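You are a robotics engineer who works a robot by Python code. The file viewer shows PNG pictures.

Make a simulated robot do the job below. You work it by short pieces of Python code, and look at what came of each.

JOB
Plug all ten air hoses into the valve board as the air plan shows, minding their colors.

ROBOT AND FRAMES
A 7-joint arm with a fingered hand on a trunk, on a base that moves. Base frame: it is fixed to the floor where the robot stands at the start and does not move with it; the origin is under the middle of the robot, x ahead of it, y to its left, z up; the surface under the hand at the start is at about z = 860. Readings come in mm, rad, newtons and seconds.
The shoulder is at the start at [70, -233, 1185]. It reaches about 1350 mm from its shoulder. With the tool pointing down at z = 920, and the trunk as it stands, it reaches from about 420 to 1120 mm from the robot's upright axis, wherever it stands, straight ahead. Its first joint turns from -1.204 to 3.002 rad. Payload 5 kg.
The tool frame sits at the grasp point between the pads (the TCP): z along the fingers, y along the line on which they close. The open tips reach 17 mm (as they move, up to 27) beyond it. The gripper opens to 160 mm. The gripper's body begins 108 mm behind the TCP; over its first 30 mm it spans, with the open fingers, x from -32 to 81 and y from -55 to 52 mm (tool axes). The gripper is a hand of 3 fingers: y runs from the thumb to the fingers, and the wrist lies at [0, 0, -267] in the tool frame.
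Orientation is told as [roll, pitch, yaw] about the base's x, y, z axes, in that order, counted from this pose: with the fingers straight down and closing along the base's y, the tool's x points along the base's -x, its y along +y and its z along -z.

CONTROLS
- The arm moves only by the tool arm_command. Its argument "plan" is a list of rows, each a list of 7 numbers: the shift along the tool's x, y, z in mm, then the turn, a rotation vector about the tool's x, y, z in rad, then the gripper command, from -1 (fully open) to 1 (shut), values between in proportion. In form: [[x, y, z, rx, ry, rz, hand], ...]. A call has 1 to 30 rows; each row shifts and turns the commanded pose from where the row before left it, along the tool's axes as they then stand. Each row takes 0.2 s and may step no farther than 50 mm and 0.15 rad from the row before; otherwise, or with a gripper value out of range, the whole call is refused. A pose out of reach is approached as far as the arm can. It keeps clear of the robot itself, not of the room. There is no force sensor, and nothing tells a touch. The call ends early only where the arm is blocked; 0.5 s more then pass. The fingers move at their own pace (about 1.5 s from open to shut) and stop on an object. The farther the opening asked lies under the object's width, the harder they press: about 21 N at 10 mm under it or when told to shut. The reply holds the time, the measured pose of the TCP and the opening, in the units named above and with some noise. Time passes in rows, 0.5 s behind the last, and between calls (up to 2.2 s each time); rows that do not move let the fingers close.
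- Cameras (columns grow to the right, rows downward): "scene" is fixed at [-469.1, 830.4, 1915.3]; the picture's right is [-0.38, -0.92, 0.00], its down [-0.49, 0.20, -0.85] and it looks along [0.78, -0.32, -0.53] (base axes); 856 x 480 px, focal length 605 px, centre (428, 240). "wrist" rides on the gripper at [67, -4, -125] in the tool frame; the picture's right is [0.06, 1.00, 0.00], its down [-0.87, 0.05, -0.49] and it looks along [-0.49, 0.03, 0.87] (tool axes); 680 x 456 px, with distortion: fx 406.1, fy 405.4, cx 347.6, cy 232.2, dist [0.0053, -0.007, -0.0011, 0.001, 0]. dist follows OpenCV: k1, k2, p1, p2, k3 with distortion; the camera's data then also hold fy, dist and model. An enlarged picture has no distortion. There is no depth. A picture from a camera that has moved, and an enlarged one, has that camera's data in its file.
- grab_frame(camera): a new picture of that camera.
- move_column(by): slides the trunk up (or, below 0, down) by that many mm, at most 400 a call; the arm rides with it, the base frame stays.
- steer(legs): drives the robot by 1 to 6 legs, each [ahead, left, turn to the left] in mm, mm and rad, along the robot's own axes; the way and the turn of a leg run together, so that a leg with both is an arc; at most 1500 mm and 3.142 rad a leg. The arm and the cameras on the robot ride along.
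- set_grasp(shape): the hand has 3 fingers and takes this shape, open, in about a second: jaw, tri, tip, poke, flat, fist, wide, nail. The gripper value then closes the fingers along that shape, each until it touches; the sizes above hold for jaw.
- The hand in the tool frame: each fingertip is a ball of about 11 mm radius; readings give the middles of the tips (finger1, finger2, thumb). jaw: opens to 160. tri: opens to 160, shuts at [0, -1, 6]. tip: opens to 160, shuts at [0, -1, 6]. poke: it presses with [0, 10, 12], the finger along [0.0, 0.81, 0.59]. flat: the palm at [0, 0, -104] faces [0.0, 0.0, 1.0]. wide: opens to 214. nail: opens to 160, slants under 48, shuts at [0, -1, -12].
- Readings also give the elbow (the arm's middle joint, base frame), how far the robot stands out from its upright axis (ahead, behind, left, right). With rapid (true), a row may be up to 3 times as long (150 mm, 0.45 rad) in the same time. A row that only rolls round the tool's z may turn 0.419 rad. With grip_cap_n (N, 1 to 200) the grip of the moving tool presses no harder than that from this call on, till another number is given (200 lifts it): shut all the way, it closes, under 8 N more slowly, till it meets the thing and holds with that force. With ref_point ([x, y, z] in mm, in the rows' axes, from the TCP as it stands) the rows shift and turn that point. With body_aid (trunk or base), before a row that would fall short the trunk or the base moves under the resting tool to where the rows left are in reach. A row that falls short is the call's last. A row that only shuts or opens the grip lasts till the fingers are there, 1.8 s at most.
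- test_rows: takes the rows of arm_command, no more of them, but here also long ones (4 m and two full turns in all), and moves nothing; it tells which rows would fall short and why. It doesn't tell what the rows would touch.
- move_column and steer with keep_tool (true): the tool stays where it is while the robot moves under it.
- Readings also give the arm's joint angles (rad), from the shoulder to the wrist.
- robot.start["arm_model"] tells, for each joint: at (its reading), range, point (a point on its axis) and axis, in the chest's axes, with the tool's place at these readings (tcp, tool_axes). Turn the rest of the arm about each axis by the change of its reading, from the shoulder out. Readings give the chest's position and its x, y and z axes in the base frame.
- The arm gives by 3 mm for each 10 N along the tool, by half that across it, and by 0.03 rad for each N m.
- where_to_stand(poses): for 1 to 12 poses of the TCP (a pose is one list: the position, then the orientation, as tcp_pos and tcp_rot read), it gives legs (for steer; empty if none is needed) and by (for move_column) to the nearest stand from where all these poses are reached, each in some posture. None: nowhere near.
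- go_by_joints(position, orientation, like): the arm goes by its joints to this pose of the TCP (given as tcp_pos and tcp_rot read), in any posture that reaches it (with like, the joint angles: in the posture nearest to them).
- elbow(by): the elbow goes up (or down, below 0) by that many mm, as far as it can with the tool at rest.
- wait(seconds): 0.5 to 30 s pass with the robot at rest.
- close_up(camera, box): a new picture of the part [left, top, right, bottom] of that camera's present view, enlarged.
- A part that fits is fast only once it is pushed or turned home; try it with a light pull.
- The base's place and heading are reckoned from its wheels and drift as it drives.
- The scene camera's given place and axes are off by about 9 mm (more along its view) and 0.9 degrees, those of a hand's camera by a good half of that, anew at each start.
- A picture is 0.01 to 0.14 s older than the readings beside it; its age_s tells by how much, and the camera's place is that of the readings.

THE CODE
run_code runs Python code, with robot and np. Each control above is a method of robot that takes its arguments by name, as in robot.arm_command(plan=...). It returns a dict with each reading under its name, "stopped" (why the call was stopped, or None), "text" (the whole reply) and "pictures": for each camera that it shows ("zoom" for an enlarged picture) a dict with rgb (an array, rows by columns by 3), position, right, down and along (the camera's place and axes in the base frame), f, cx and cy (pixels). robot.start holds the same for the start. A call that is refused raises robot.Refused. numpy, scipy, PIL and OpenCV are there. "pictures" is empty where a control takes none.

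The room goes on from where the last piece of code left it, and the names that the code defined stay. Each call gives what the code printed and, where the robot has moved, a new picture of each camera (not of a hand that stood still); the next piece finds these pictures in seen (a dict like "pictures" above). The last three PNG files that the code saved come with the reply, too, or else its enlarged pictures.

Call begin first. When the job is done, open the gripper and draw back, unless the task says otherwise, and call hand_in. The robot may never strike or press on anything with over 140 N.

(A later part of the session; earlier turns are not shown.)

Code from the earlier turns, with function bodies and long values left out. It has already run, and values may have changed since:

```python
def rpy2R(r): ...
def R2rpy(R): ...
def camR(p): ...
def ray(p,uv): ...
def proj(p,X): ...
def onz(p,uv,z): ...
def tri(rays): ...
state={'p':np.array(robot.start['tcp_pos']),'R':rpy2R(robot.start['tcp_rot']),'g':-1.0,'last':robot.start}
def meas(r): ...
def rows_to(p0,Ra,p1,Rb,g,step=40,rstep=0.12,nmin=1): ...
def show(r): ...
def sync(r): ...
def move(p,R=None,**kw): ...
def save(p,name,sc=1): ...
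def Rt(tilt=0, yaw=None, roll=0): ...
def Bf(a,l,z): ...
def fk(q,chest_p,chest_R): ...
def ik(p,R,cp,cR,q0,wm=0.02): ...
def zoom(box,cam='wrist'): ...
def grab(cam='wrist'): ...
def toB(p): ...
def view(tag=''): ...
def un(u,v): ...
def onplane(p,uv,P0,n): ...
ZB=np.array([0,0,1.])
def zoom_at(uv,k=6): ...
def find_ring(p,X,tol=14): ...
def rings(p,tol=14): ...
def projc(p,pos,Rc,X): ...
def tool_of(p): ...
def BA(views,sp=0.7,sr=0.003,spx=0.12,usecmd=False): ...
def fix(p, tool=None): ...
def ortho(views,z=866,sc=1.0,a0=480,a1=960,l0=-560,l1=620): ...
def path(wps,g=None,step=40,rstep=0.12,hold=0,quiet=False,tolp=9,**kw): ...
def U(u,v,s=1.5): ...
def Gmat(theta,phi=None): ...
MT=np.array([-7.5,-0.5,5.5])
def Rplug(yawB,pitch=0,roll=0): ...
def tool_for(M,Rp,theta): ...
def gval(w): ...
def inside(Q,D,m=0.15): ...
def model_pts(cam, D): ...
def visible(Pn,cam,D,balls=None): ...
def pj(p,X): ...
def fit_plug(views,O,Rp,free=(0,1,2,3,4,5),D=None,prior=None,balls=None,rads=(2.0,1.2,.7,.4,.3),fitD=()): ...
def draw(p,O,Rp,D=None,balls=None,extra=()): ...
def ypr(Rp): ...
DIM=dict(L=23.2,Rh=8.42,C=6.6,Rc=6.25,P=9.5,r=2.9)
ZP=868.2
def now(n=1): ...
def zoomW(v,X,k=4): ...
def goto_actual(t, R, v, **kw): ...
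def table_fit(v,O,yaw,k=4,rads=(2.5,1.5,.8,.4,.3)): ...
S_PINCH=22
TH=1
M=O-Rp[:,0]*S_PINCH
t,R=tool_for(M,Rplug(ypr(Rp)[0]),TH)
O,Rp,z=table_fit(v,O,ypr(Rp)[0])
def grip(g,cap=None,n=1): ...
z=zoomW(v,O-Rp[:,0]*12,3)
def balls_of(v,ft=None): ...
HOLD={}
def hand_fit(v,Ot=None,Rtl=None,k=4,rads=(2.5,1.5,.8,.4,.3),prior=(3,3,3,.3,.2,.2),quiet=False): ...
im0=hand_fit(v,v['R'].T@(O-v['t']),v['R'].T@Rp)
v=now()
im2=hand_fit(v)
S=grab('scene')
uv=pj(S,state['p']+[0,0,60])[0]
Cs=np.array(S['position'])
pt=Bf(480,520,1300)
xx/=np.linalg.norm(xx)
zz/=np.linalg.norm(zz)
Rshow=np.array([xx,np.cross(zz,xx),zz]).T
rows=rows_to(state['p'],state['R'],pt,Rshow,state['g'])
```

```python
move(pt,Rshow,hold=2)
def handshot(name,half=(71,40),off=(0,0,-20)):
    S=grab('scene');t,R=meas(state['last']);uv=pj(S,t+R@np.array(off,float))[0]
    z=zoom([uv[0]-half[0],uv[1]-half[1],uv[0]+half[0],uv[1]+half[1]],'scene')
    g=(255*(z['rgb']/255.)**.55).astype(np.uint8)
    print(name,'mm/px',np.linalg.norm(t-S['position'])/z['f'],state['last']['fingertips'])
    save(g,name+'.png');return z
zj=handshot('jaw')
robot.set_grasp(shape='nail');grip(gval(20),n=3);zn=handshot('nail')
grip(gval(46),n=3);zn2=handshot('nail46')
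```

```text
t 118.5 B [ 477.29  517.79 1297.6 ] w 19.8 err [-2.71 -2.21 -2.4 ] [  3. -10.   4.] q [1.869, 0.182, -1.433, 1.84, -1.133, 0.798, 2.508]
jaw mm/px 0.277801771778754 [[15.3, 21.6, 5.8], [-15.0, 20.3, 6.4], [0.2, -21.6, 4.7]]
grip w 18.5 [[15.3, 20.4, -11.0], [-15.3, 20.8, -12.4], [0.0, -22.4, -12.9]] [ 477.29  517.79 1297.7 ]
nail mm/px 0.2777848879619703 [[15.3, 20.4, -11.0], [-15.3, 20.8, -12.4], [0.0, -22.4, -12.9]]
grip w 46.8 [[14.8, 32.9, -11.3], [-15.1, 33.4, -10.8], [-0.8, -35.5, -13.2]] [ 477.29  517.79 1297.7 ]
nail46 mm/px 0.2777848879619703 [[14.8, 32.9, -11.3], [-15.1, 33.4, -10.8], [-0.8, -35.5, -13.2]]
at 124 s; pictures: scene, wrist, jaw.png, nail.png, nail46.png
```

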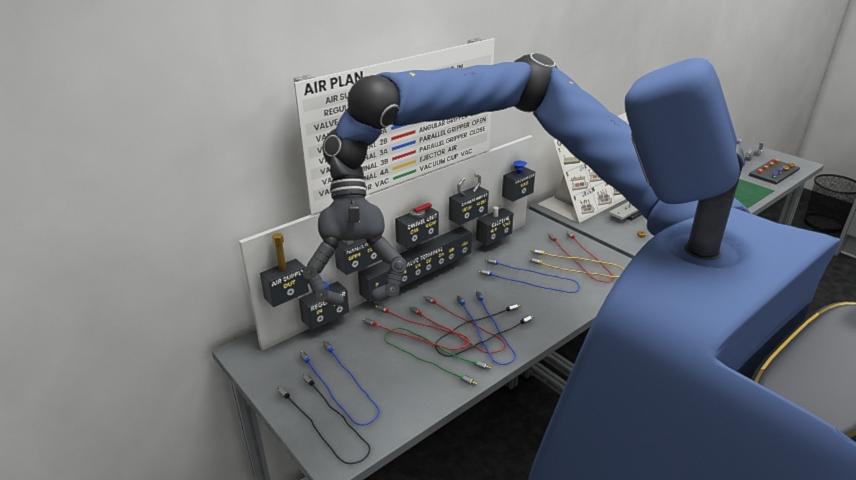

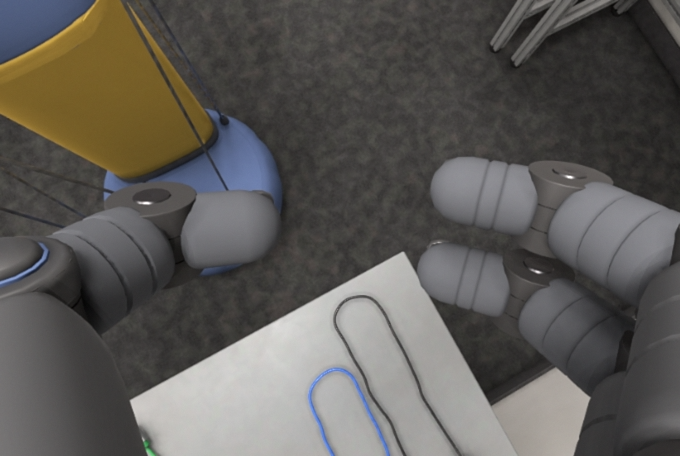

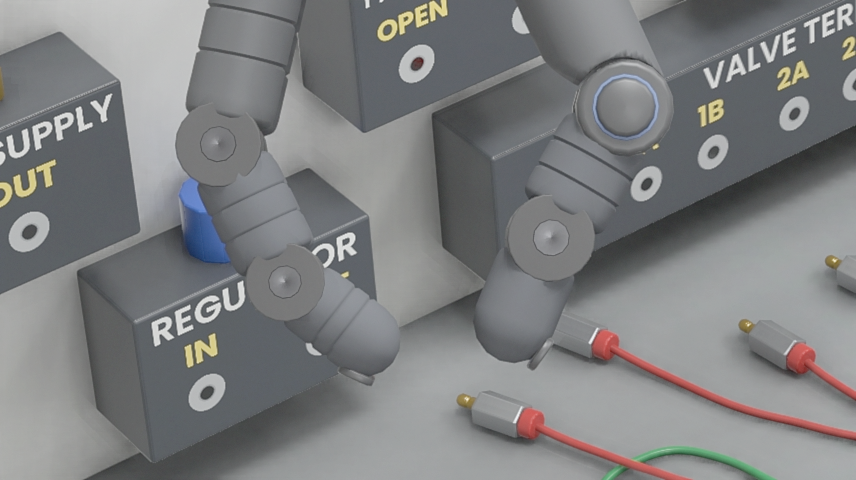

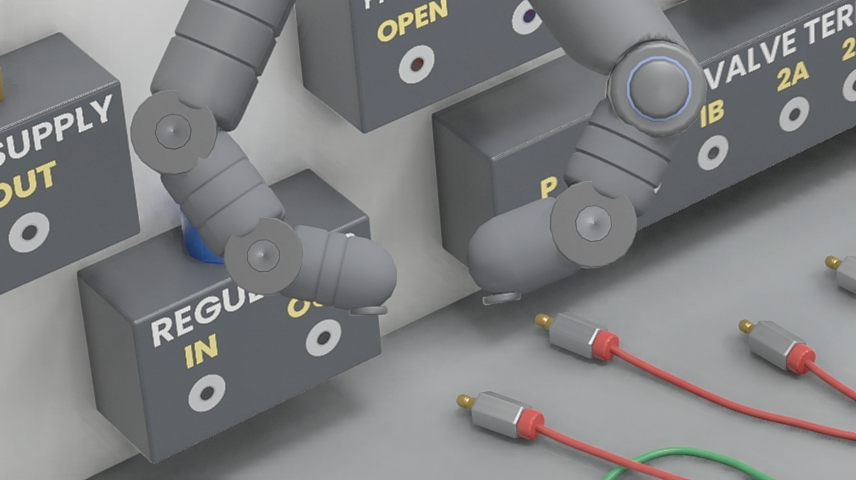

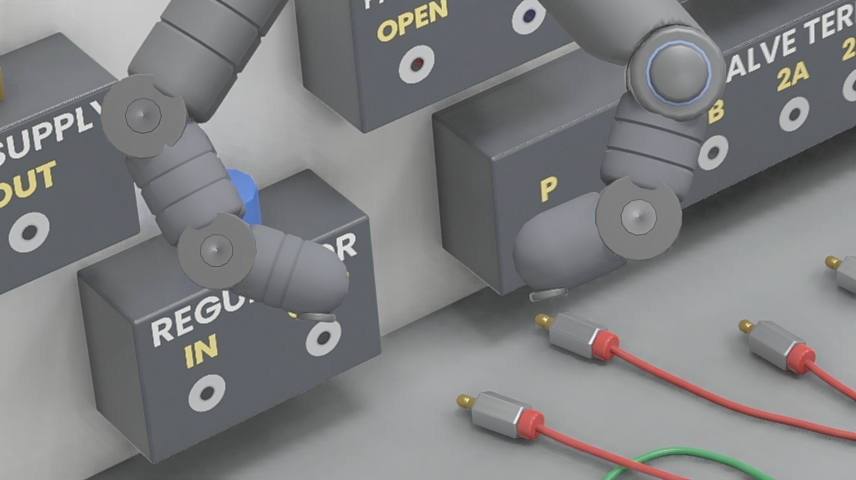

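```python
move(Bf(650,500,1150),Rt(0),g=gval(26))
MT=np.array([-7.5,-0.5,-12.3])
p,R=tool_for(Bf(785,546,915),Rplug(0),0)
move(p+[0,0,60],R);move(p,R,hold=2)
v=now();O,Rp,z=table_fit(v,Bf(805,545.4,ZP),-3,rads=(4,2.5,1.5,.8,.4,.3));save(draw(z,O,Rp),'a.png')
S_PINCH=17
M=O-Rp[:,0]*S_PINCH;M[2]=880
t,R=tool_for(M,Rplug(ypr(Rp)[0]),0)
goto_actual(t,R,v,step=12,hold=2)
v=now();O,Rp,z=table_fit(v,O,ypr(Rp)[0])
for zc in (874,872,871,870):
    M=O-Rp[:,0]*S_PINCH;M[2]=zc
    t,R=tool_for(M,Rplug(ypr(Rp)[0]),0)
    if zc==874: goto_actual(t,R,v,step=4,hold=2);zl=zc
    else: move(state['p']+[0,0,zc-zl],hold=2);zl=zc
    v=now();print(zc,toB(v['t']+v['R']@MT),state['last']['fingertips'])
O,Rp,z=table_fit(v,O,ypr(Rp)[0],k=3);print('pinch in plug frame',Rp.T@(v['t']+v['R']@MT-O))
save(draw(z,O,Rp,extra=[v['t']+v['R']@MT]),'b.png')
```

```text
t 126.2 B [ 646.43  499.19 1150.1 ] w 25.4 err [-3.57 -0.81  0.1 ] [-5. -9.  5.] q [2.086, -0.047, -1.874, 1.695, -1.187, 0.459, 1.756]
t 127.9 B [774.68 544.8  959.7 ] w 25.4 err [-3.23  1.3  -3.  ] [-8. -4. -0.] q [1.852, -0.227, -2.126, 1.279, -1.049, 0.422, 1.143]
t 129.5 B [776.14 543.09 900.5 ] w 25.4 err [-1.77 -0.41 -2.2 ] [-0. -4. -0.] q [1.752, -0.223, -2.121, 1.237, -1.059, 0.34, 1.105]
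plug [806.26 547.45 868.21] [ 3.5   0.17 -0.03] {'n': 129, 'med': 0.058, 'inl': 0.82}
t 130.7 B [781.57 543.72 868.2 ] w 25.4 err [-2.77 -0.01 -2.17] [-2. -5. -1.] q [1.688, -0.236, -2.131, 1.178, -1.059, 0.316, 1.005]
plug [806.   547.81 868.21] [ 3.62  0.   -0.07] {'n': 127, 'med': 0.068, 'inl': 0.76}
t 131.6 B [783.5  543.86 862.  ] w 25.4 err [-1.2   0.36 -2.1 ] [-5. -6.  4.] q [1.677, -0.232, -2.115, 1.171, -1.075, 0.304, 0.983]
874 [790.59 546.57 874.37] [[15.5, 24.2, -12.3], [-14.8, 23.5, -11.6], [0.3, -25.7, -13.4]]
t 132.4 B [784.54 543.85 860.6 ] w 25.4 err [-0.15  0.35 -1.5 ] [-5. -6.  4.] q [1.676, -0.234, -2.119, 1.166, -1.073, 0.304, 0.979]
872 [791.2  546.83 872.49] [[15.5, 24.2, -12.3], [-14.8, 23.5, -11.6], [0.3, -25.7, -13.4]]
t 133.1 B [784.58 543.31 859.5 ] w 25.5 err [-0.11 -0.18 -1.6 ] [-5. -6.  4.] q [1.674, -0.234, -2.119, 1.164, -1.073, 0.304, 0.979]
871 [791.42 546.34 871.93] [[15.5, 24.2, -12.3], [-14.8, 23.5, -11.6], [0.3, -25.7, -13.4]]
t 133.8 B [782.48 543.96 859.6 ] w 25.6 err [-2.21  0.47 -0.5 ] [-3. -5.  4.] q [1.672, -0.232, -2.119, 1.164, -1.073, 0.302, 0.979]
870 [789.52 546.63 871.48] [[15.5, 24.2, -12.3], [-15.1, 22.5, -11.9], [0.3, -25.7, -13.4]]
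plug [805.04 547.51 868.21] [3.8  0.   0.12] {'n': 130, 'med': 0.058, 'inl': 0.8}
pinch in plug frame [-15.55   0.16   3.27]
at 134 s; pictures: scene, wrist, a.png, b.png
```

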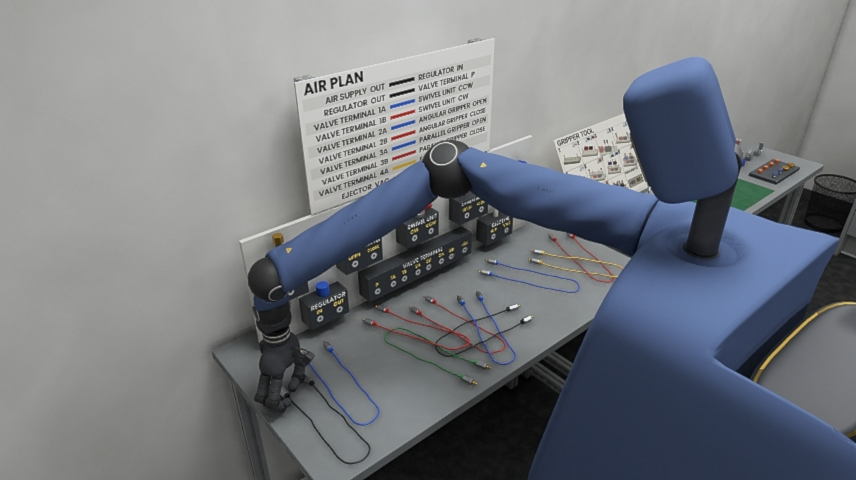

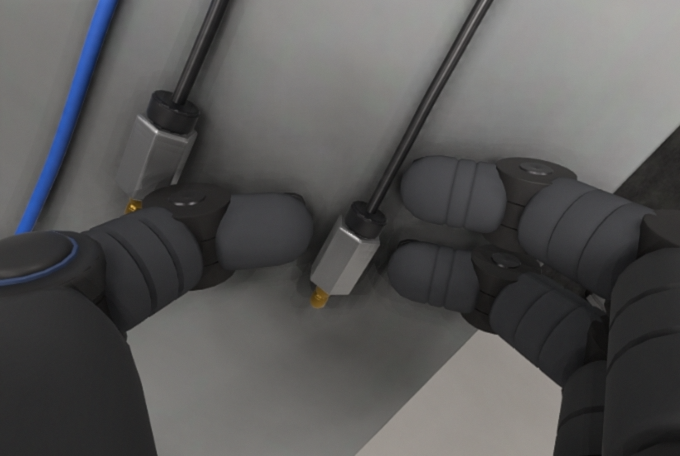

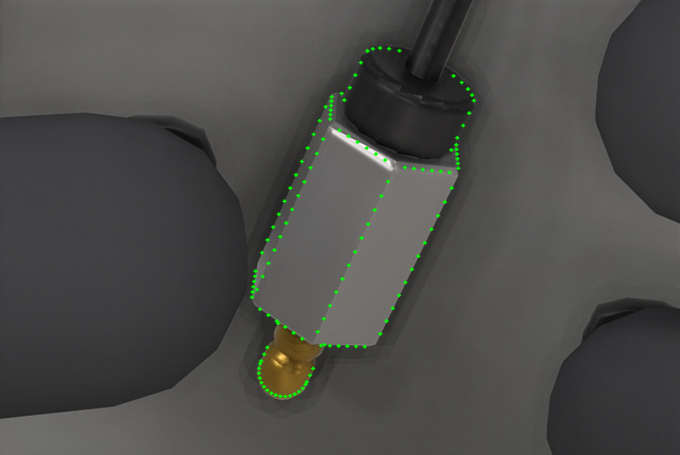

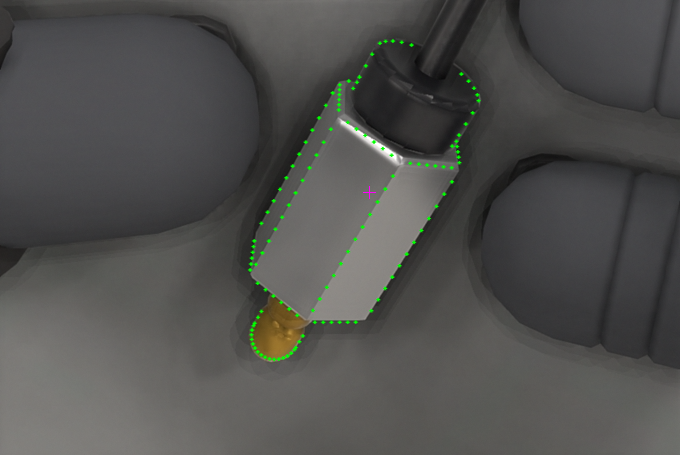

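```python
grip(1.0,cap=5,n=1)
v=now();im0=hand_fit(v,v['R'].T@(O-v['t']),v['R'].T@Rp,k=3)
move(state['p']+[0,0,8],step=8,hold=1);v=now();im1=hand_fit(v,k=3);print(state['last']['fingertips'])
save(np.hstack([im0,im1]),'a.png')
```

```text
grip w 9.3 [[15.1, 12.1, -11.7], [-15.8, 14.7, -11.2], [-0.5, -19.3, -12.9]] [782.36 543.9  859.6 ]
in hand O [-24.59  -4.03  -9.34] phi 6.1 lean -2.3 pinch [-17.23   1.71   3.66] tip [-34.02  -5.04  -9.73] {'n': 111, 'med': 0.048, 'inl': 0.84}
t 136.1 B [783.46 542.72 864.9 ] w 4.6 err [-1.23 -0.78 -3.2 ] [-3. -5.  4.] q [1.679, -0.23, -2.112, 1.173, -1.079, 0.304, 0.981]
in hand O [-26.32  -1.27  -3.38] phi 0.3 lean 1.9 pinch [-19.11   0.23   8.31] tip [-35.81  -1.33  -3.06] {'n': 82, 'med': 0.048, 'inl': 0.88}
[[15.2, 6.0, -12.1], [-14.5, 13.7, -12.0], [0.1, -17.1, -14.2]]
at 136 s; pictures: scene, wrist, a.png
```

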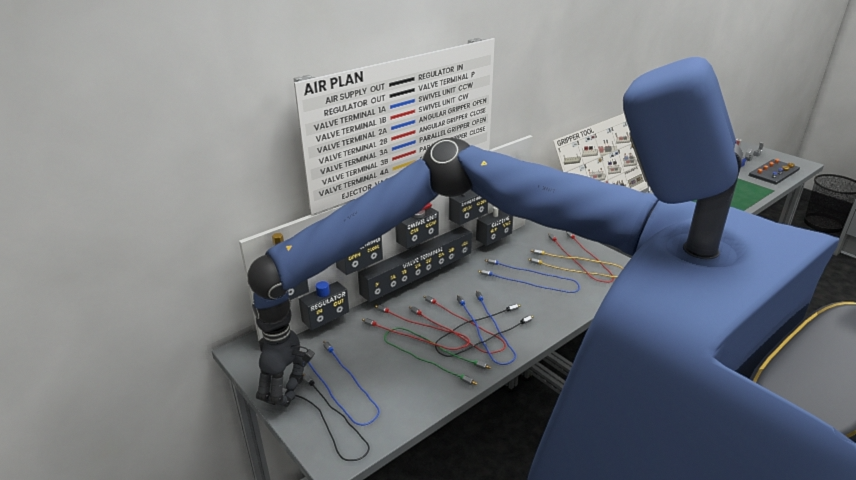

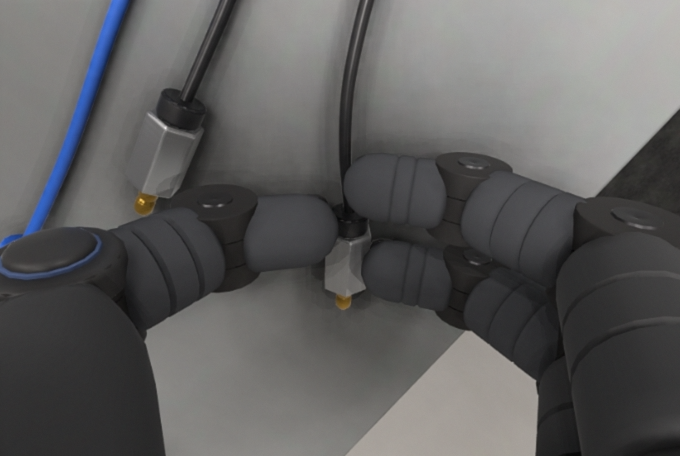

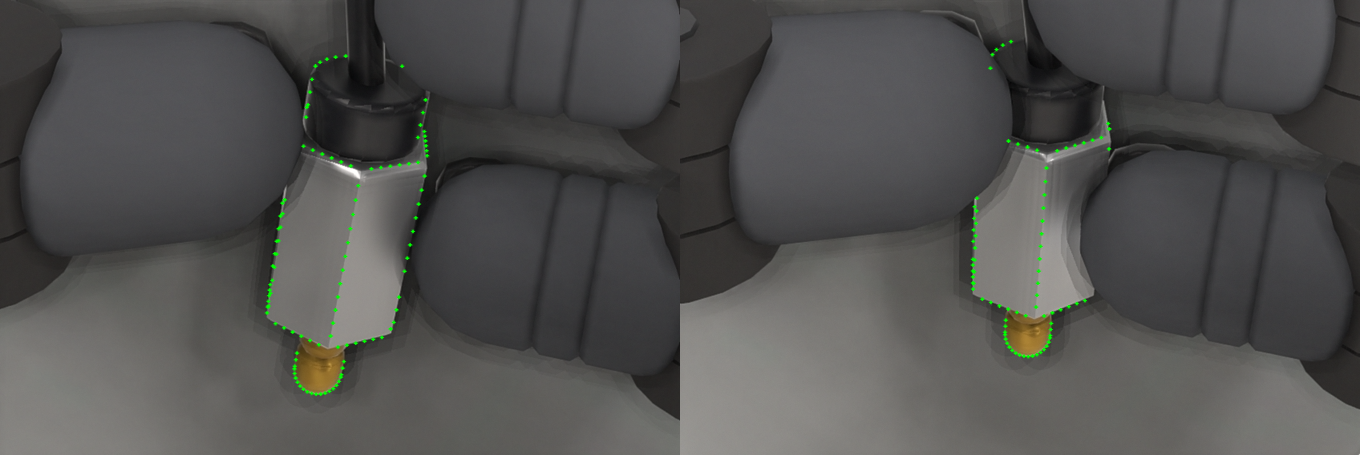

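```python
Ow=v['t']+v['R']@HOLD['O'];yw=ypr(v['R']@HOLD['R'])[0];print(toB(Ow),yw)
grip(gval(26),cap=200)
move(state['p']+[0,0,14],hold=2)
def approach(O,yw,s=17,phi=None,zc=870.5,th=0,w=26):
    O=np.array(O);O[2]=ZP
    v=now();O,Rp,z=table_fit(v,O,yw,k=3)
    def tgt(zz):
        M=O-Rp[:,0]*s;M[2]=zz;R=Rplug(ypr(Rp)[0])@Gmat(th,phi).T
        return M-R@MT,R
    goto_actual(*tgt(880),v,step=12,hold=2,quiet=True)
    v=now();O,Rp,z=table_fit(v,O,ypr(Rp)[0],k=3)
    goto_actual(*tgt(zc),v,step=4,hold=2,quiet=True)
    v=now();O,Rp,z=table_fit(v,O,ypr(Rp)[0],k=3);print('pinch in plug frame',Rp.T@(v['t']+v['R']@MT-O),'tcp z',v['t'][2].round(1))
    HOLD.update(O=v['R'].T@(O-v['t']),R=v['R'].T@Rp)
    return draw(z,O,Rp,extra=[v['t']+v['R']@MT])
ims=[approach(Ow,yw,s=17,phi=np.radians(15))]
for i in range(3):
    grip(1.0,cap=10,n=1 if i==0 else 5);v=now();ims.append(hand_fit(v,k=3))
save(np.vstack([np.hstack(ims[:2]),np.hstack(ims[2:])]),'a.png')
print(state['last']['text'])
```

```text
[807.32 554.   868.13] 26.846623046011047
grip w 25.1 [[14.7, 22.9, -12.3], [-14.7, 22.7, -11.9], [-0.1, -25.3, -12.7]] [784.15 542.92 864.7 ]
t 138.1 B [785.08 542.22 880.1 ] w 25.1 err [ 0.39 -1.28 -2.  ] [-5. -6.  4.] q [1.695, -0.227, -2.101, 1.178, -1.091, 0.312, 0.981]
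plug [808.09 553.59 868.2 ] [24.56  0.01 -0.26] {'n': 131, 'med': 0.057, 'inl': 0.8}
plug [807.14 553.51 868.2 ] [24.7   0.   -0.13] {'n': 127, 'med': 0.059, 'inl': 0.78}
plug [807.69 553.62 868.2 ] [24.77 -0.   -0.03] {'n': 129, 'med': 0.066, 'inl': 0.74}
pinch in plug frame [-17.76   0.31   2.2 ] tcp z 858.1
grip w 14.7 [[15.6, 15.9, -11.8], [-15.2, 15.6, -11.9], [0.2, -18.3, -13.6]] [785.82 541.89 857.8 ]
in hand O [-24.91  -6.62  -9.33] phi 16.1 lean -2.1 pinch [-18.31   1.05   3.65] tip [-34.04  -9.25  -9.68] {'n': 113, 'med': 0.045, 'inl': 0.81}
grip w 4.8 [[14.3, 5.4, -11.4], [-14.8, 14.9, -11.7], [0.5, -17.6, -12.7]] [785.95 541.64 858.1 ]
in hand O [-30.22  -3.53  -3.82] phi 8.2 lean -2.6 pinch [-22.52  -0.22   9.5 ] tip [-39.61  -4.88  -4.24] {'n': 74, 'med': 0.148, 'inl': 0.5}
grip w 4.8 [[14.3, 5.4, -11.4], [-14.8, 14.9, -11.7], [0.5, -17.6, -12.7]] [785.95 541.64 858.1 ]
in hand O [-26.11  -1.55  -9.51] phi 0.6 lean -1.8 pinch [-18.52   0.79   3.38] tip [-35.6   -1.66  -9.81] {'n': 98, 'med': 0.04, 'inl': 0.93}
time_s: 144.2
tcp_pos: [591.3, 749.3, 858.1]
tcp_rot: [0.003, -0.007, 0.991]
width: 4.8
shape: nail
fingertips: [[14.3, 5.4, -11.4], [-14.8, 14.9, -11.7], [0.5, -17.6, -12.7]]
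joint angles: [1.679, -0.223, -2.112, 1.178, -1.07, 0.298, 0.764]
elbow: [530.9, 358.3, 1401.7]
joints allow a turn about the tool's z of: [2.443, -4.014]
trunk travel left (down, up): [-751.0, 189.0]
robot x, y, heading: [-75.4, 245.0, 0.302]
stands out: [851.0, 280.0, 359.0, 316.0]
chest position: [-68.2, 246.6, 1360.4]
chest axes: [[0.9538, 0.3005, -0.005], [-0.3005, 0.9538, 0.0004], [0.0049, 0.0012, 1.0]]
at 144 s; pictures: scene, wrist, a.png
```

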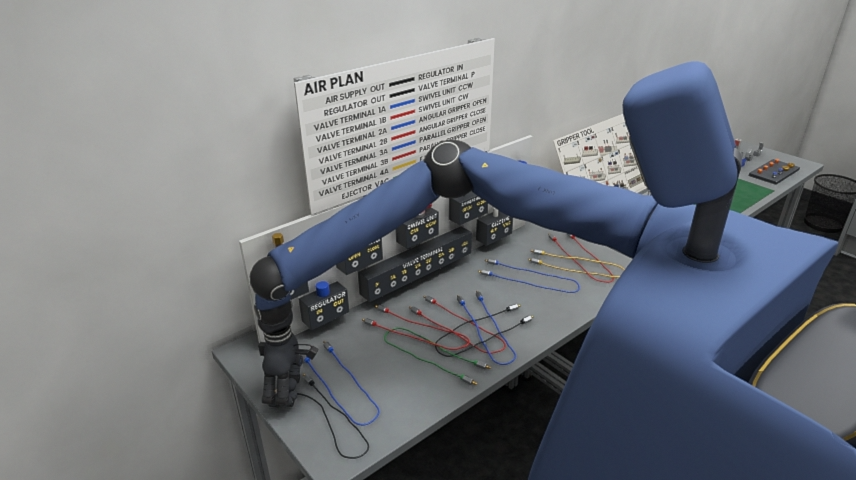

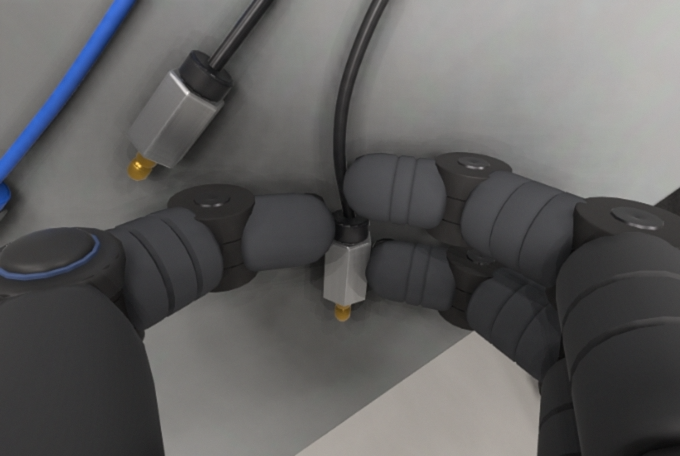

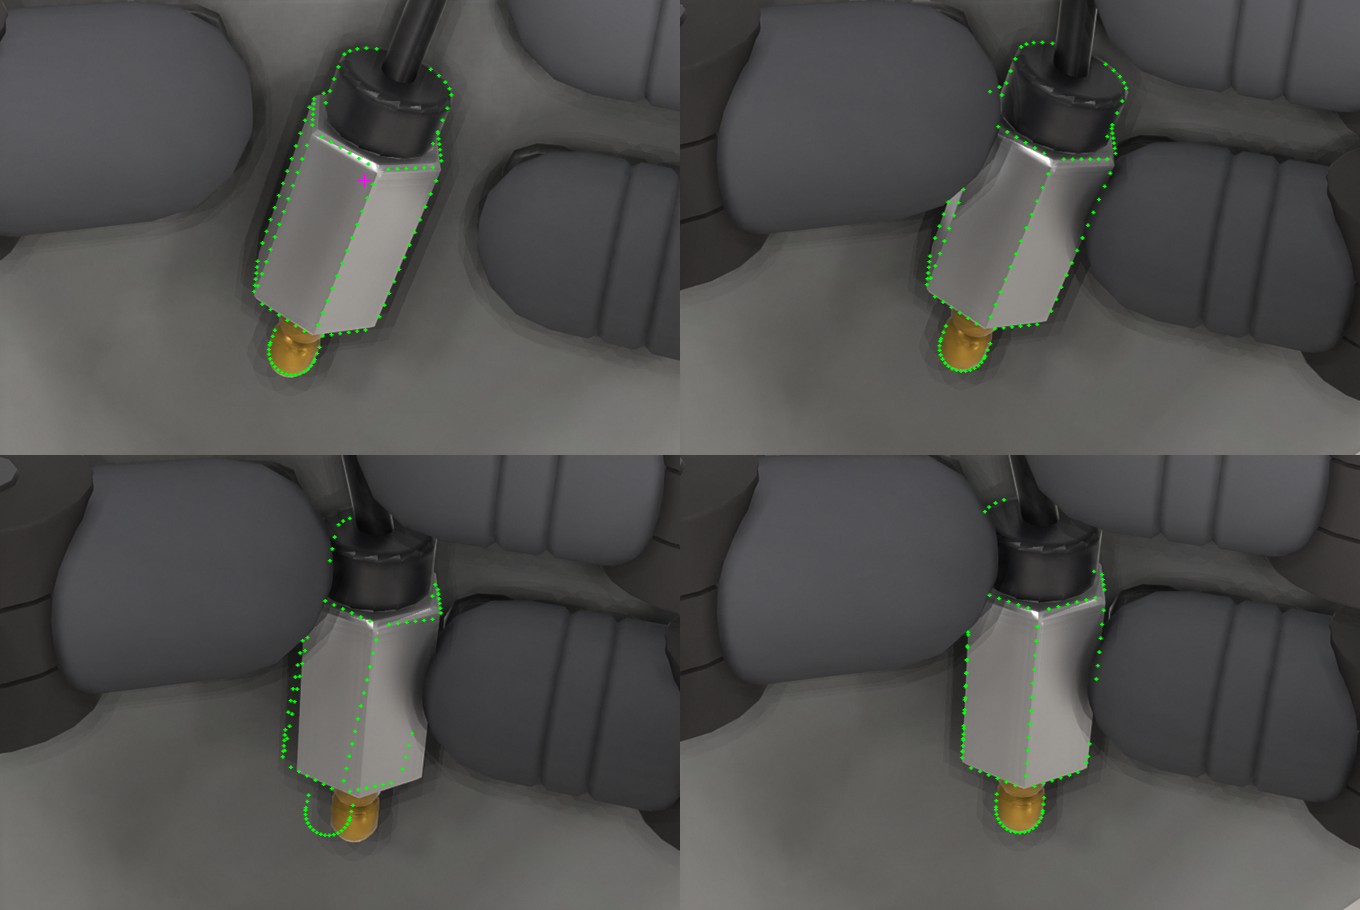

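```python
ims=[]
for i in range(2):
    move(state['p']+[0,0,4],step=4,hold=1);v=now();ims.append(hand_fit(v,k=3));print(state['last']['fingertips'])
save(np.hstack(ims),'a.png')
```

```text
t 144.8 B [784.88 541.55 859.9 ] w 3.6 err [-0.71 -0.8  -3.91] [ 3. -7.  0.] q [1.681, -0.223, -2.11, 1.178, -1.072, 0.3, 0.763]
in hand O [-26.8   -1.72  -7.72] phi 1.2 lean -1.9 pinch [-19.16   0.69   5.25] tip [-36.3   -1.92  -8.04] {'n': 88, 'med': 0.036, 'inl': 0.94}
[[14.3, 5.4, -11.4], [-14.1, 14.5, -11.2], [-0.5, -16.5, -12.9]]
t 145.7 B [785.39 542.54 864.8 ] w 1.8 err [-0.19  0.2  -3.01] [ 3. -7.  0.] q [1.686, -0.222, -2.107, 1.182, -1.075, 0.302, 0.764]
in hand O [-27.4   -1.78  -3.55] phi 2.0 lean 1.9 pinch [-20.22  -0.07   8.11] tip [-36.89  -2.11  -3.23] {'n': 77, 'med': 0.045, 'inl': 0.95}
[[15.1, 4.8, -12.6], [-15.2, 12.4, -10.9], [0.1, -15.7, -13.4]]
at 146 s; pictures: scene, wrist, a.png
```

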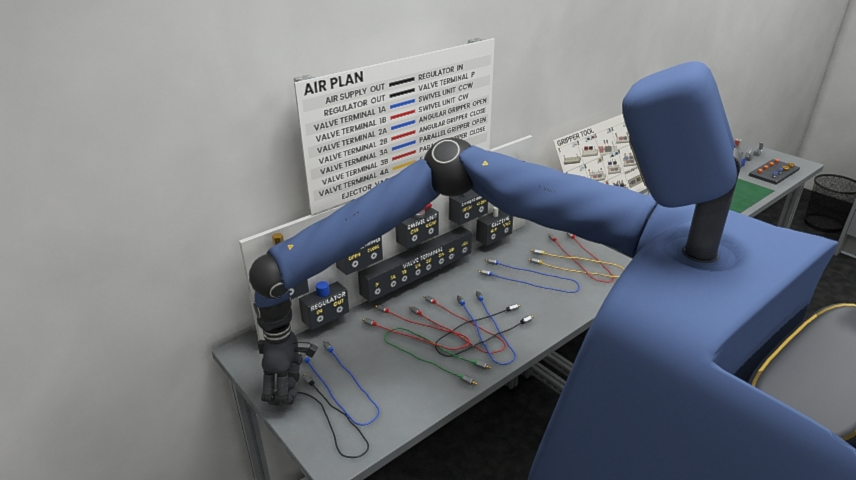

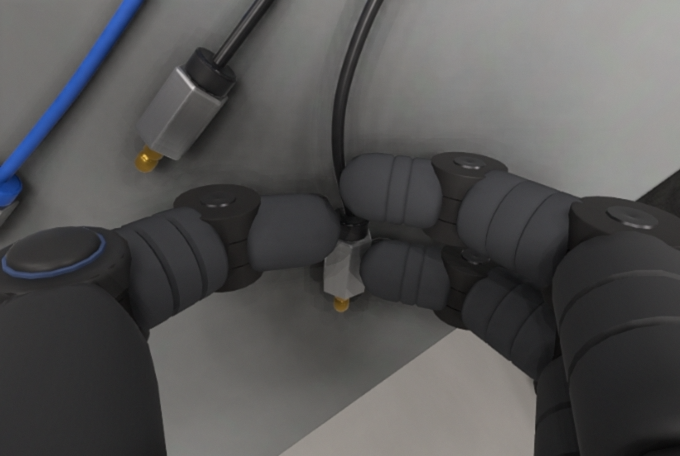

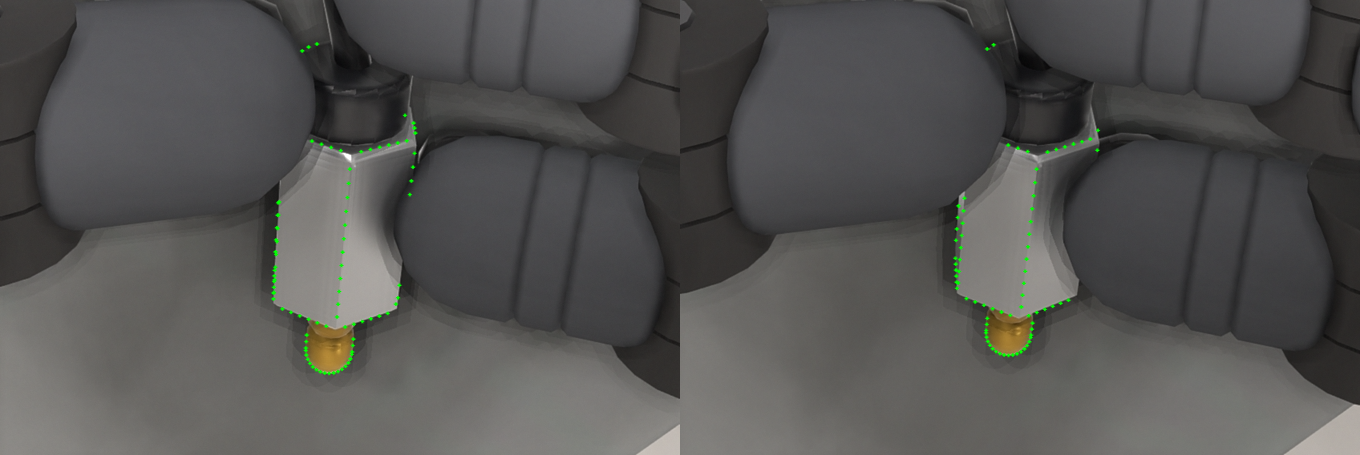

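```python
def release_up(dz=14,w=26):
    global Ow,yw
    Ow=v['t']+v['R']@HOLD['O'];yw=ypr(v['R']@HOLD['R'])[0];print(toB(Ow),yw)
    grip(gval(w),cap=200);move(state['p']+[0,0,dz],hold=2,quiet=True)
release_up()
ims=[approach(Ow,yw,s=15,phi=np.radians(22),zc=871.3)]
for i in range(3):
    grip(1.0,cap=200,n=1 if i==0 else 3);v=now();ims.append(hand_fit(v,k=3,rads=(4,2.5,1.5,.8,.4,.3)))
save(np.vstack([np.hstack(ims[:2]),np.hstack(ims[2:])]),'a.png')
```

```text
[807.31 559.1  868.64] 37.78939088956207
grip w 24.8 [[14.9, 24.1, -12.3], [-15.2, 23.1, -12.7], [-0.4, -25.4, -13.0]] [785.36 542.45 864.9 ]
plug [809.19 556.2  868.18] [25.57 -0.08 -0.13] {'n': 128, 'med': 0.055, 'inl': 0.76}
plug [810.16 555.17 868.18] [25.52  0.   -0.28] {'n': 130, 'med': 0.069, 'inl': 0.68}
plug [808.68 554.07 868.18] [25.73 -0.   -0.  ] {'n': 126, 'med': 0.052, 'inl': 0.72}
pinch in plug frame [-14.04   0.36   2.92] tcp z 858.8
grip w 10.3 [[14.4, 14.7, -10.8], [-14.4, 13.8, -10.7], [-0.4, -17.4, -12.3]] [789.79 542.55 858.8 ]
in hand O [-23.26  -4.06  -9.09] phi 7.3 lean -2.6 pinch [-15.92   1.56   3.94] tip [-32.68  -5.26  -9.53] {'n': 102, 'med': 0.048, 'inl': 0.9}
grip w 5.5 [[14.5, 6.2, -11.4], [-14.9, 15.4, -11.7], [0.1, -19.2, -14.0]] [790.11 542.24 858.7 ]
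in hand O [-23.62  -1.25  -9.13] phi 0.5 lean -2.7 pinch [-15.97   0.69   3.9 ] tip [-33.11  -1.34  -9.57] {'n': 88, 'med': 0.042, 'inl': 0.9}
grip w 5.6 [[14.5, 6.2, -11.4], [-14.9, 15.4, -11.7], [0.1, -19.2, -14.0]] [790.11 542.24 858.7 ]
in hand O [-23.6   -1.28  -9.17] phi 0.6 lean -2.7 pinch [-15.94   0.66   3.88] tip [-33.09  -1.38  -9.62] {'n': 87, 'med': 0.043, 'inl': 0.85}
at 153 s; pictures: scene, wrist, a.png
```

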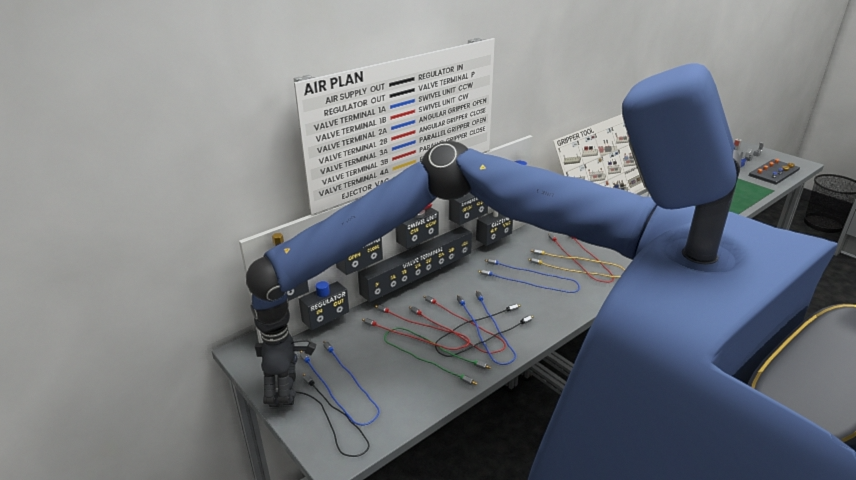

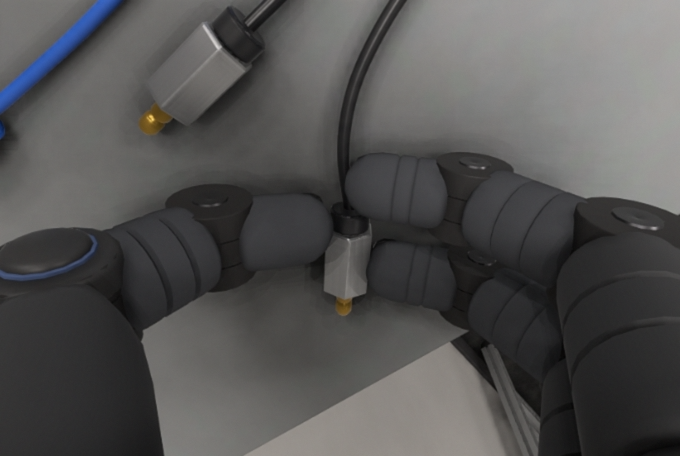

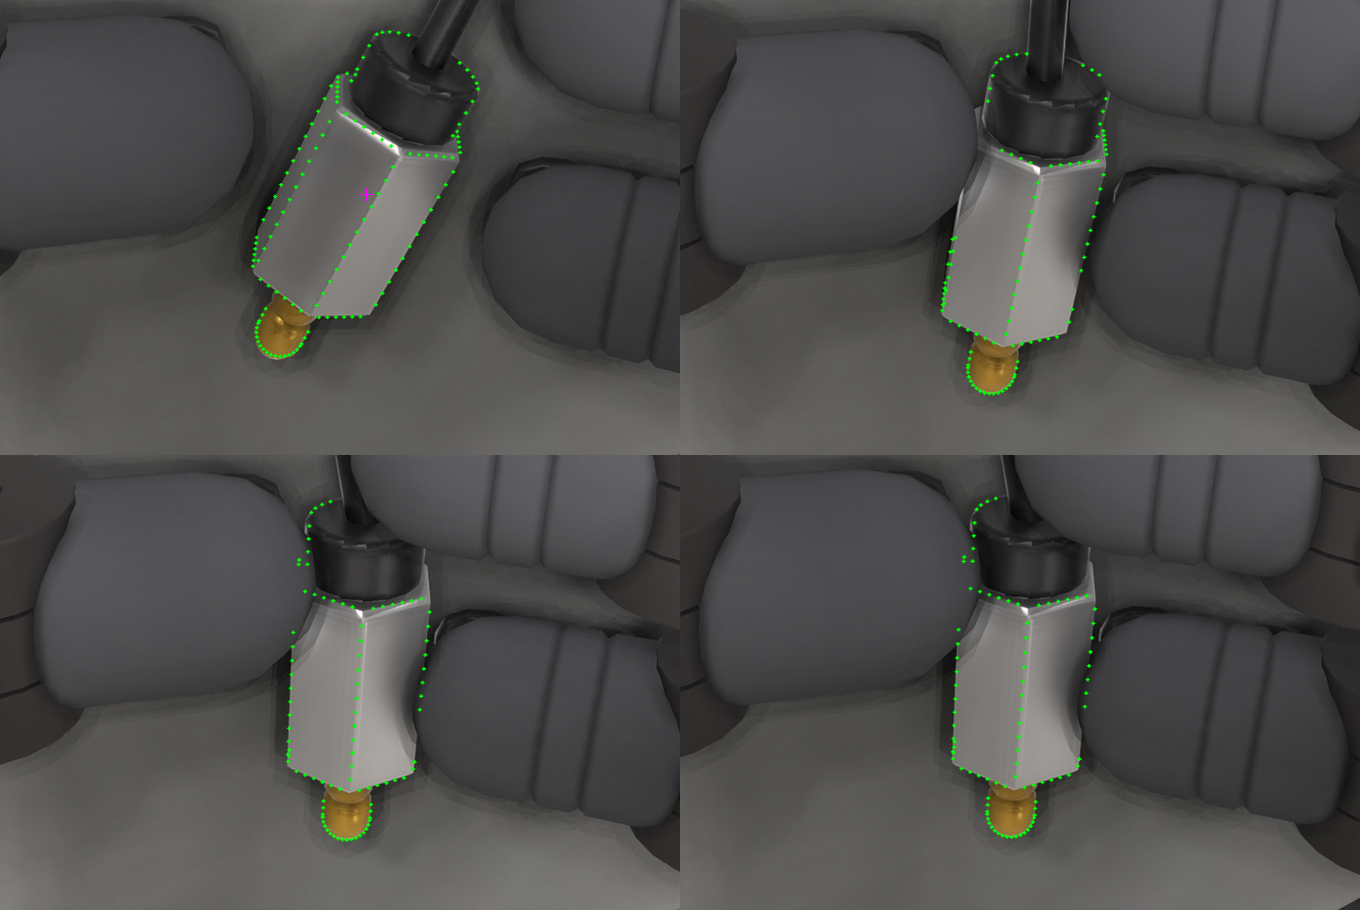

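```python
ims=[]
for i in range(2):
    move(state['p']+[0,0,4],step=4,hold=1);v=now();ims.append(hand_fit(v,k=3));print(state['last']['fingertips'])
save(np.hstack(ims),'a.png')
```

```text
t 153.3 B [791.24 542.51 861.1 ] w 5.1 err [-0.31 -1.13 -2.63] [-3. -4.  2.] q [1.689, -0.239, -2.128, 1.154, -1.072, 0.33, 0.62]
in hand O [-23.29  -1.29  -6.77] phi 0.8 lean 1.3 pinch [-15.92   0.52   5.18] tip [-32.79  -1.43  -6.55] {'n': 88, 'med': 0.044, 'inl': 0.89}
[[14.3, 7.0, -11.7], [-14.9, 15.4, -11.7], [-0.4, -17.9, -12.7]]
t 154.2 B [791.16 543.27 865.7 ] w 3.8 err [-0.39 -0.37 -2.03] [-3. -4.  2.] q [1.695, -0.239, -2.124, 1.154, -1.077, 0.333, 0.62]
in hand O [-22.82  -0.84  -4.05] phi 1.1 lean 5.2 pinch [-16.01  -0.17   6.82] tip [-32.28  -1.02  -3.18] {'n': 75, 'med': 0.048, 'inl': 0.93}
[[14.4, 6.2, -10.3], [-15.2, 14.4, -11.5], [0.4, -15.6, -13.5]]
at 154 s; pictures: scene, wrist, a.png
```

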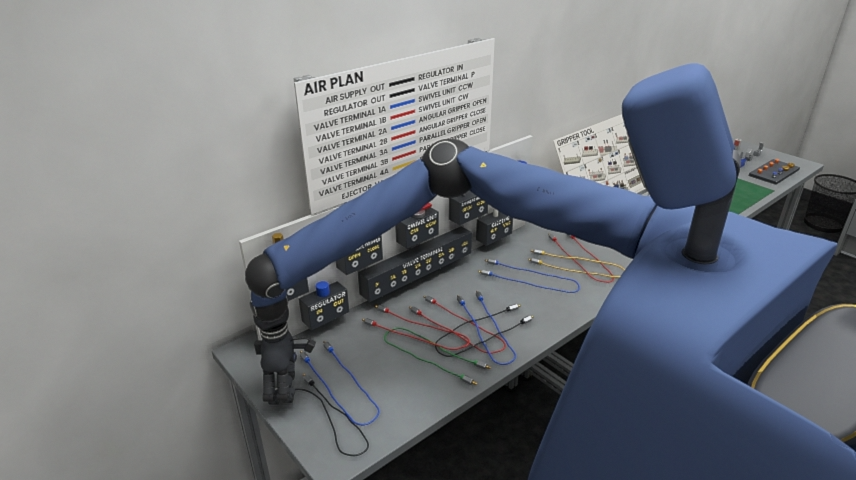

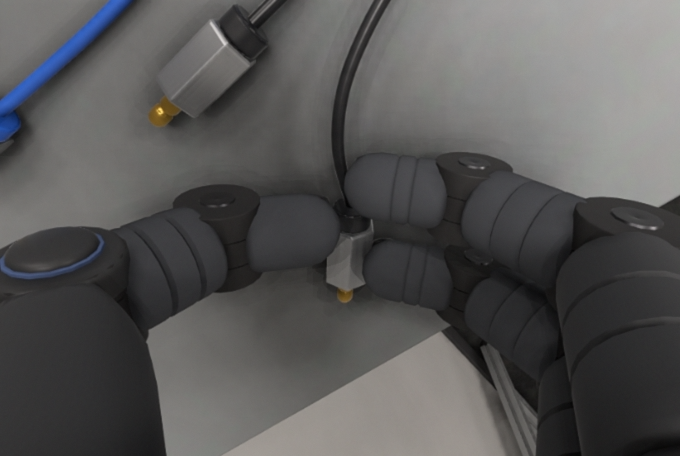

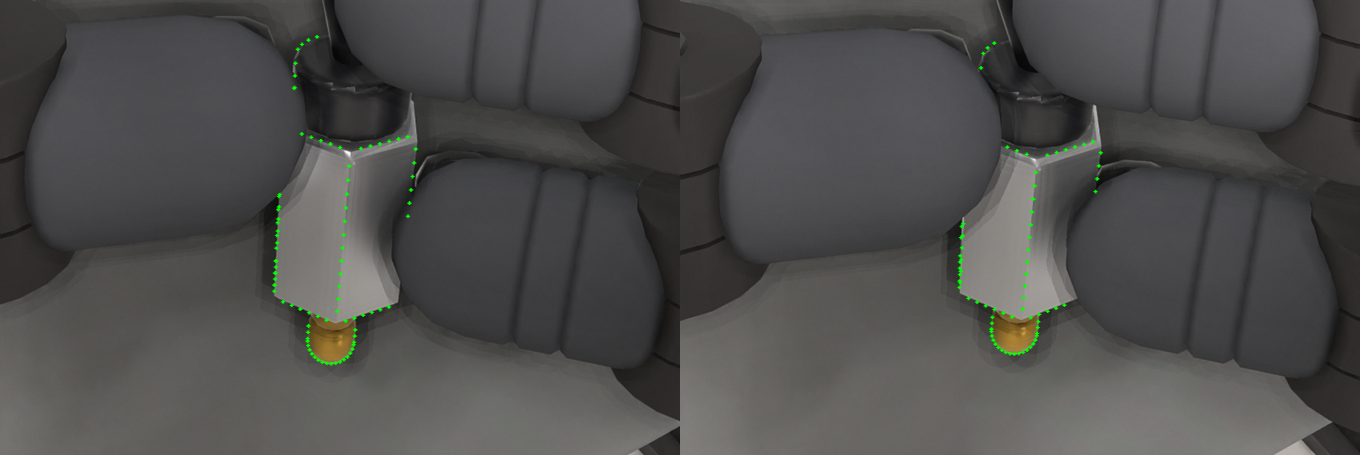

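```python
move(state['p']+[0,0,-6],hold=1);v=now();hand_fit(v,k=3,rads=(4,2.5,1.5,.8,.4,.3))
release_up(dz=20)
MT=np.array([0,-1.0,-12.3])
ims=[approach(Ow,yw,s=14,phi=0.,zc=871.3)]
for i in range(2):
    grip(1.0,cap=10,n=1 if i==0 else 5);v=now();im=hand_fit(v,k=3)
ims.append(im)
for i in range(2):
    move(state['p']+[0,0,6],step=6,hold=1);v=now();ims.append(hand_fit(v,k=3));print(state['last']['fingertips'])
save(np.vstack([np.hstack(ims[:2]),np.hstack(ims[2:])]),'a.png')
```

```text
t 155.1 B [792.39 543.52 862.2 ] w 1.2 err [ 0.84 -0.12  0.47] [-3. -4.  2.] q [1.688, -0.241, -2.126, 1.148, -1.073, 0.33, 0.616]
in hand O [-23.21  -1.23  -6.75] phi 1.6 lean -2.1 pinch [-15.51   0.17   6.12] tip [-32.7   -1.5   -7.09] {'n': 72, 'med': 0.034, 'inl': 0.97}
[808.47 559.9  868.8 ] 45.91204486308939
grip w 25.3 [[15.0, 23.3, -12.1], [-14.7, 24.8, -12.0], [0.2, -24.8, -13.3]] [791.4  542.68 860.  ]
plug [808.89 558.32 868.21] [38.33 -0.2   8.84] {'n': 87, 'med': 0.145, 'inl': 0.51}
plug [811.77 555.5  868.22] [26.75  0.01  0.03] {'n': 131, 'med': 0.057, 'inl': 0.69}
plug [811.12 555.29 868.22] [26.61 -0.    0.2 ] {'n': 117, 'med': 0.056, 'inl': 0.7}
pinch in plug frame [-14.17   0.32   2.38] tcp z 858.3
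grip w 11.2 [[14.9, 15.1, -11.1], [-14.9, 14.7, -12.1], [0.2, -16.9, -14.1]] [797.74 548.99 858.4 ]
in hand O [-15.07  -1.33  -9.71] phi 3.2 lean -2.0 pinch [-14.97  -0.27   3.14] tip [-24.55  -1.85 -10.04] {'n': 90, 'med': 0.023, 'inl': 0.92}
grip w 9.6 [[15.0, 14.3, -11.7], [-14.9, 14.7, -12.1], [0.2, -16.9, -14.1]] [797.67 549.11 858.5 ]
in hand O [-14.98  -1.69  -9.11] phi 3.0 lean -2.0 pinch [-14.87   0.12   3.72] tip [-24.46  -2.2   -9.44] {'n': 88, 'med': 0.031, 'inl': 0.98}
t 162.9 B [797.38 549.52 865.4 ] w 8.3 err [-2.44 -0.38 -1.22] [-2. -7. -2.] q [1.644, -0.23, -2.044, 1.105, -1.154, 0.267, 0.92]
in hand O [-15.14  -1.03  -4.43] phi -0.5 lean 4.5 pinch [-15.71   0.76   6.61] tip [-24.61  -0.95  -3.68] {'n': 84, 'med': 0.045, 'inl': 0.83}
[[14.8, 12.0, -11.7], [-14.8, 14.6, -12.0], [0.2, -16.9, -14.1]]
t 163.8 B [798.81 548.03 870.9 ] w 6.9 err [-1.02 -1.87 -1.72] [-4. -8. -2.] q [1.651, -0.227, -2.039, 1.11, -1.159, 0.271, 0.922]
in hand O [-15.26  -0.8   -3.97] phi -0.2 lean 2.7 pinch [-15.64   0.58   7.58] tip [-24.75  -0.77  -3.52] {'n': 83, 'med': 0.037, 'inl': 0.87}
[[15.6, 11.8, -12.6], [-14.8, 14.6, -12.0], [0.0, -16.8, -13.1]]
at 164 s; pictures: scene, wrist, a.png
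```

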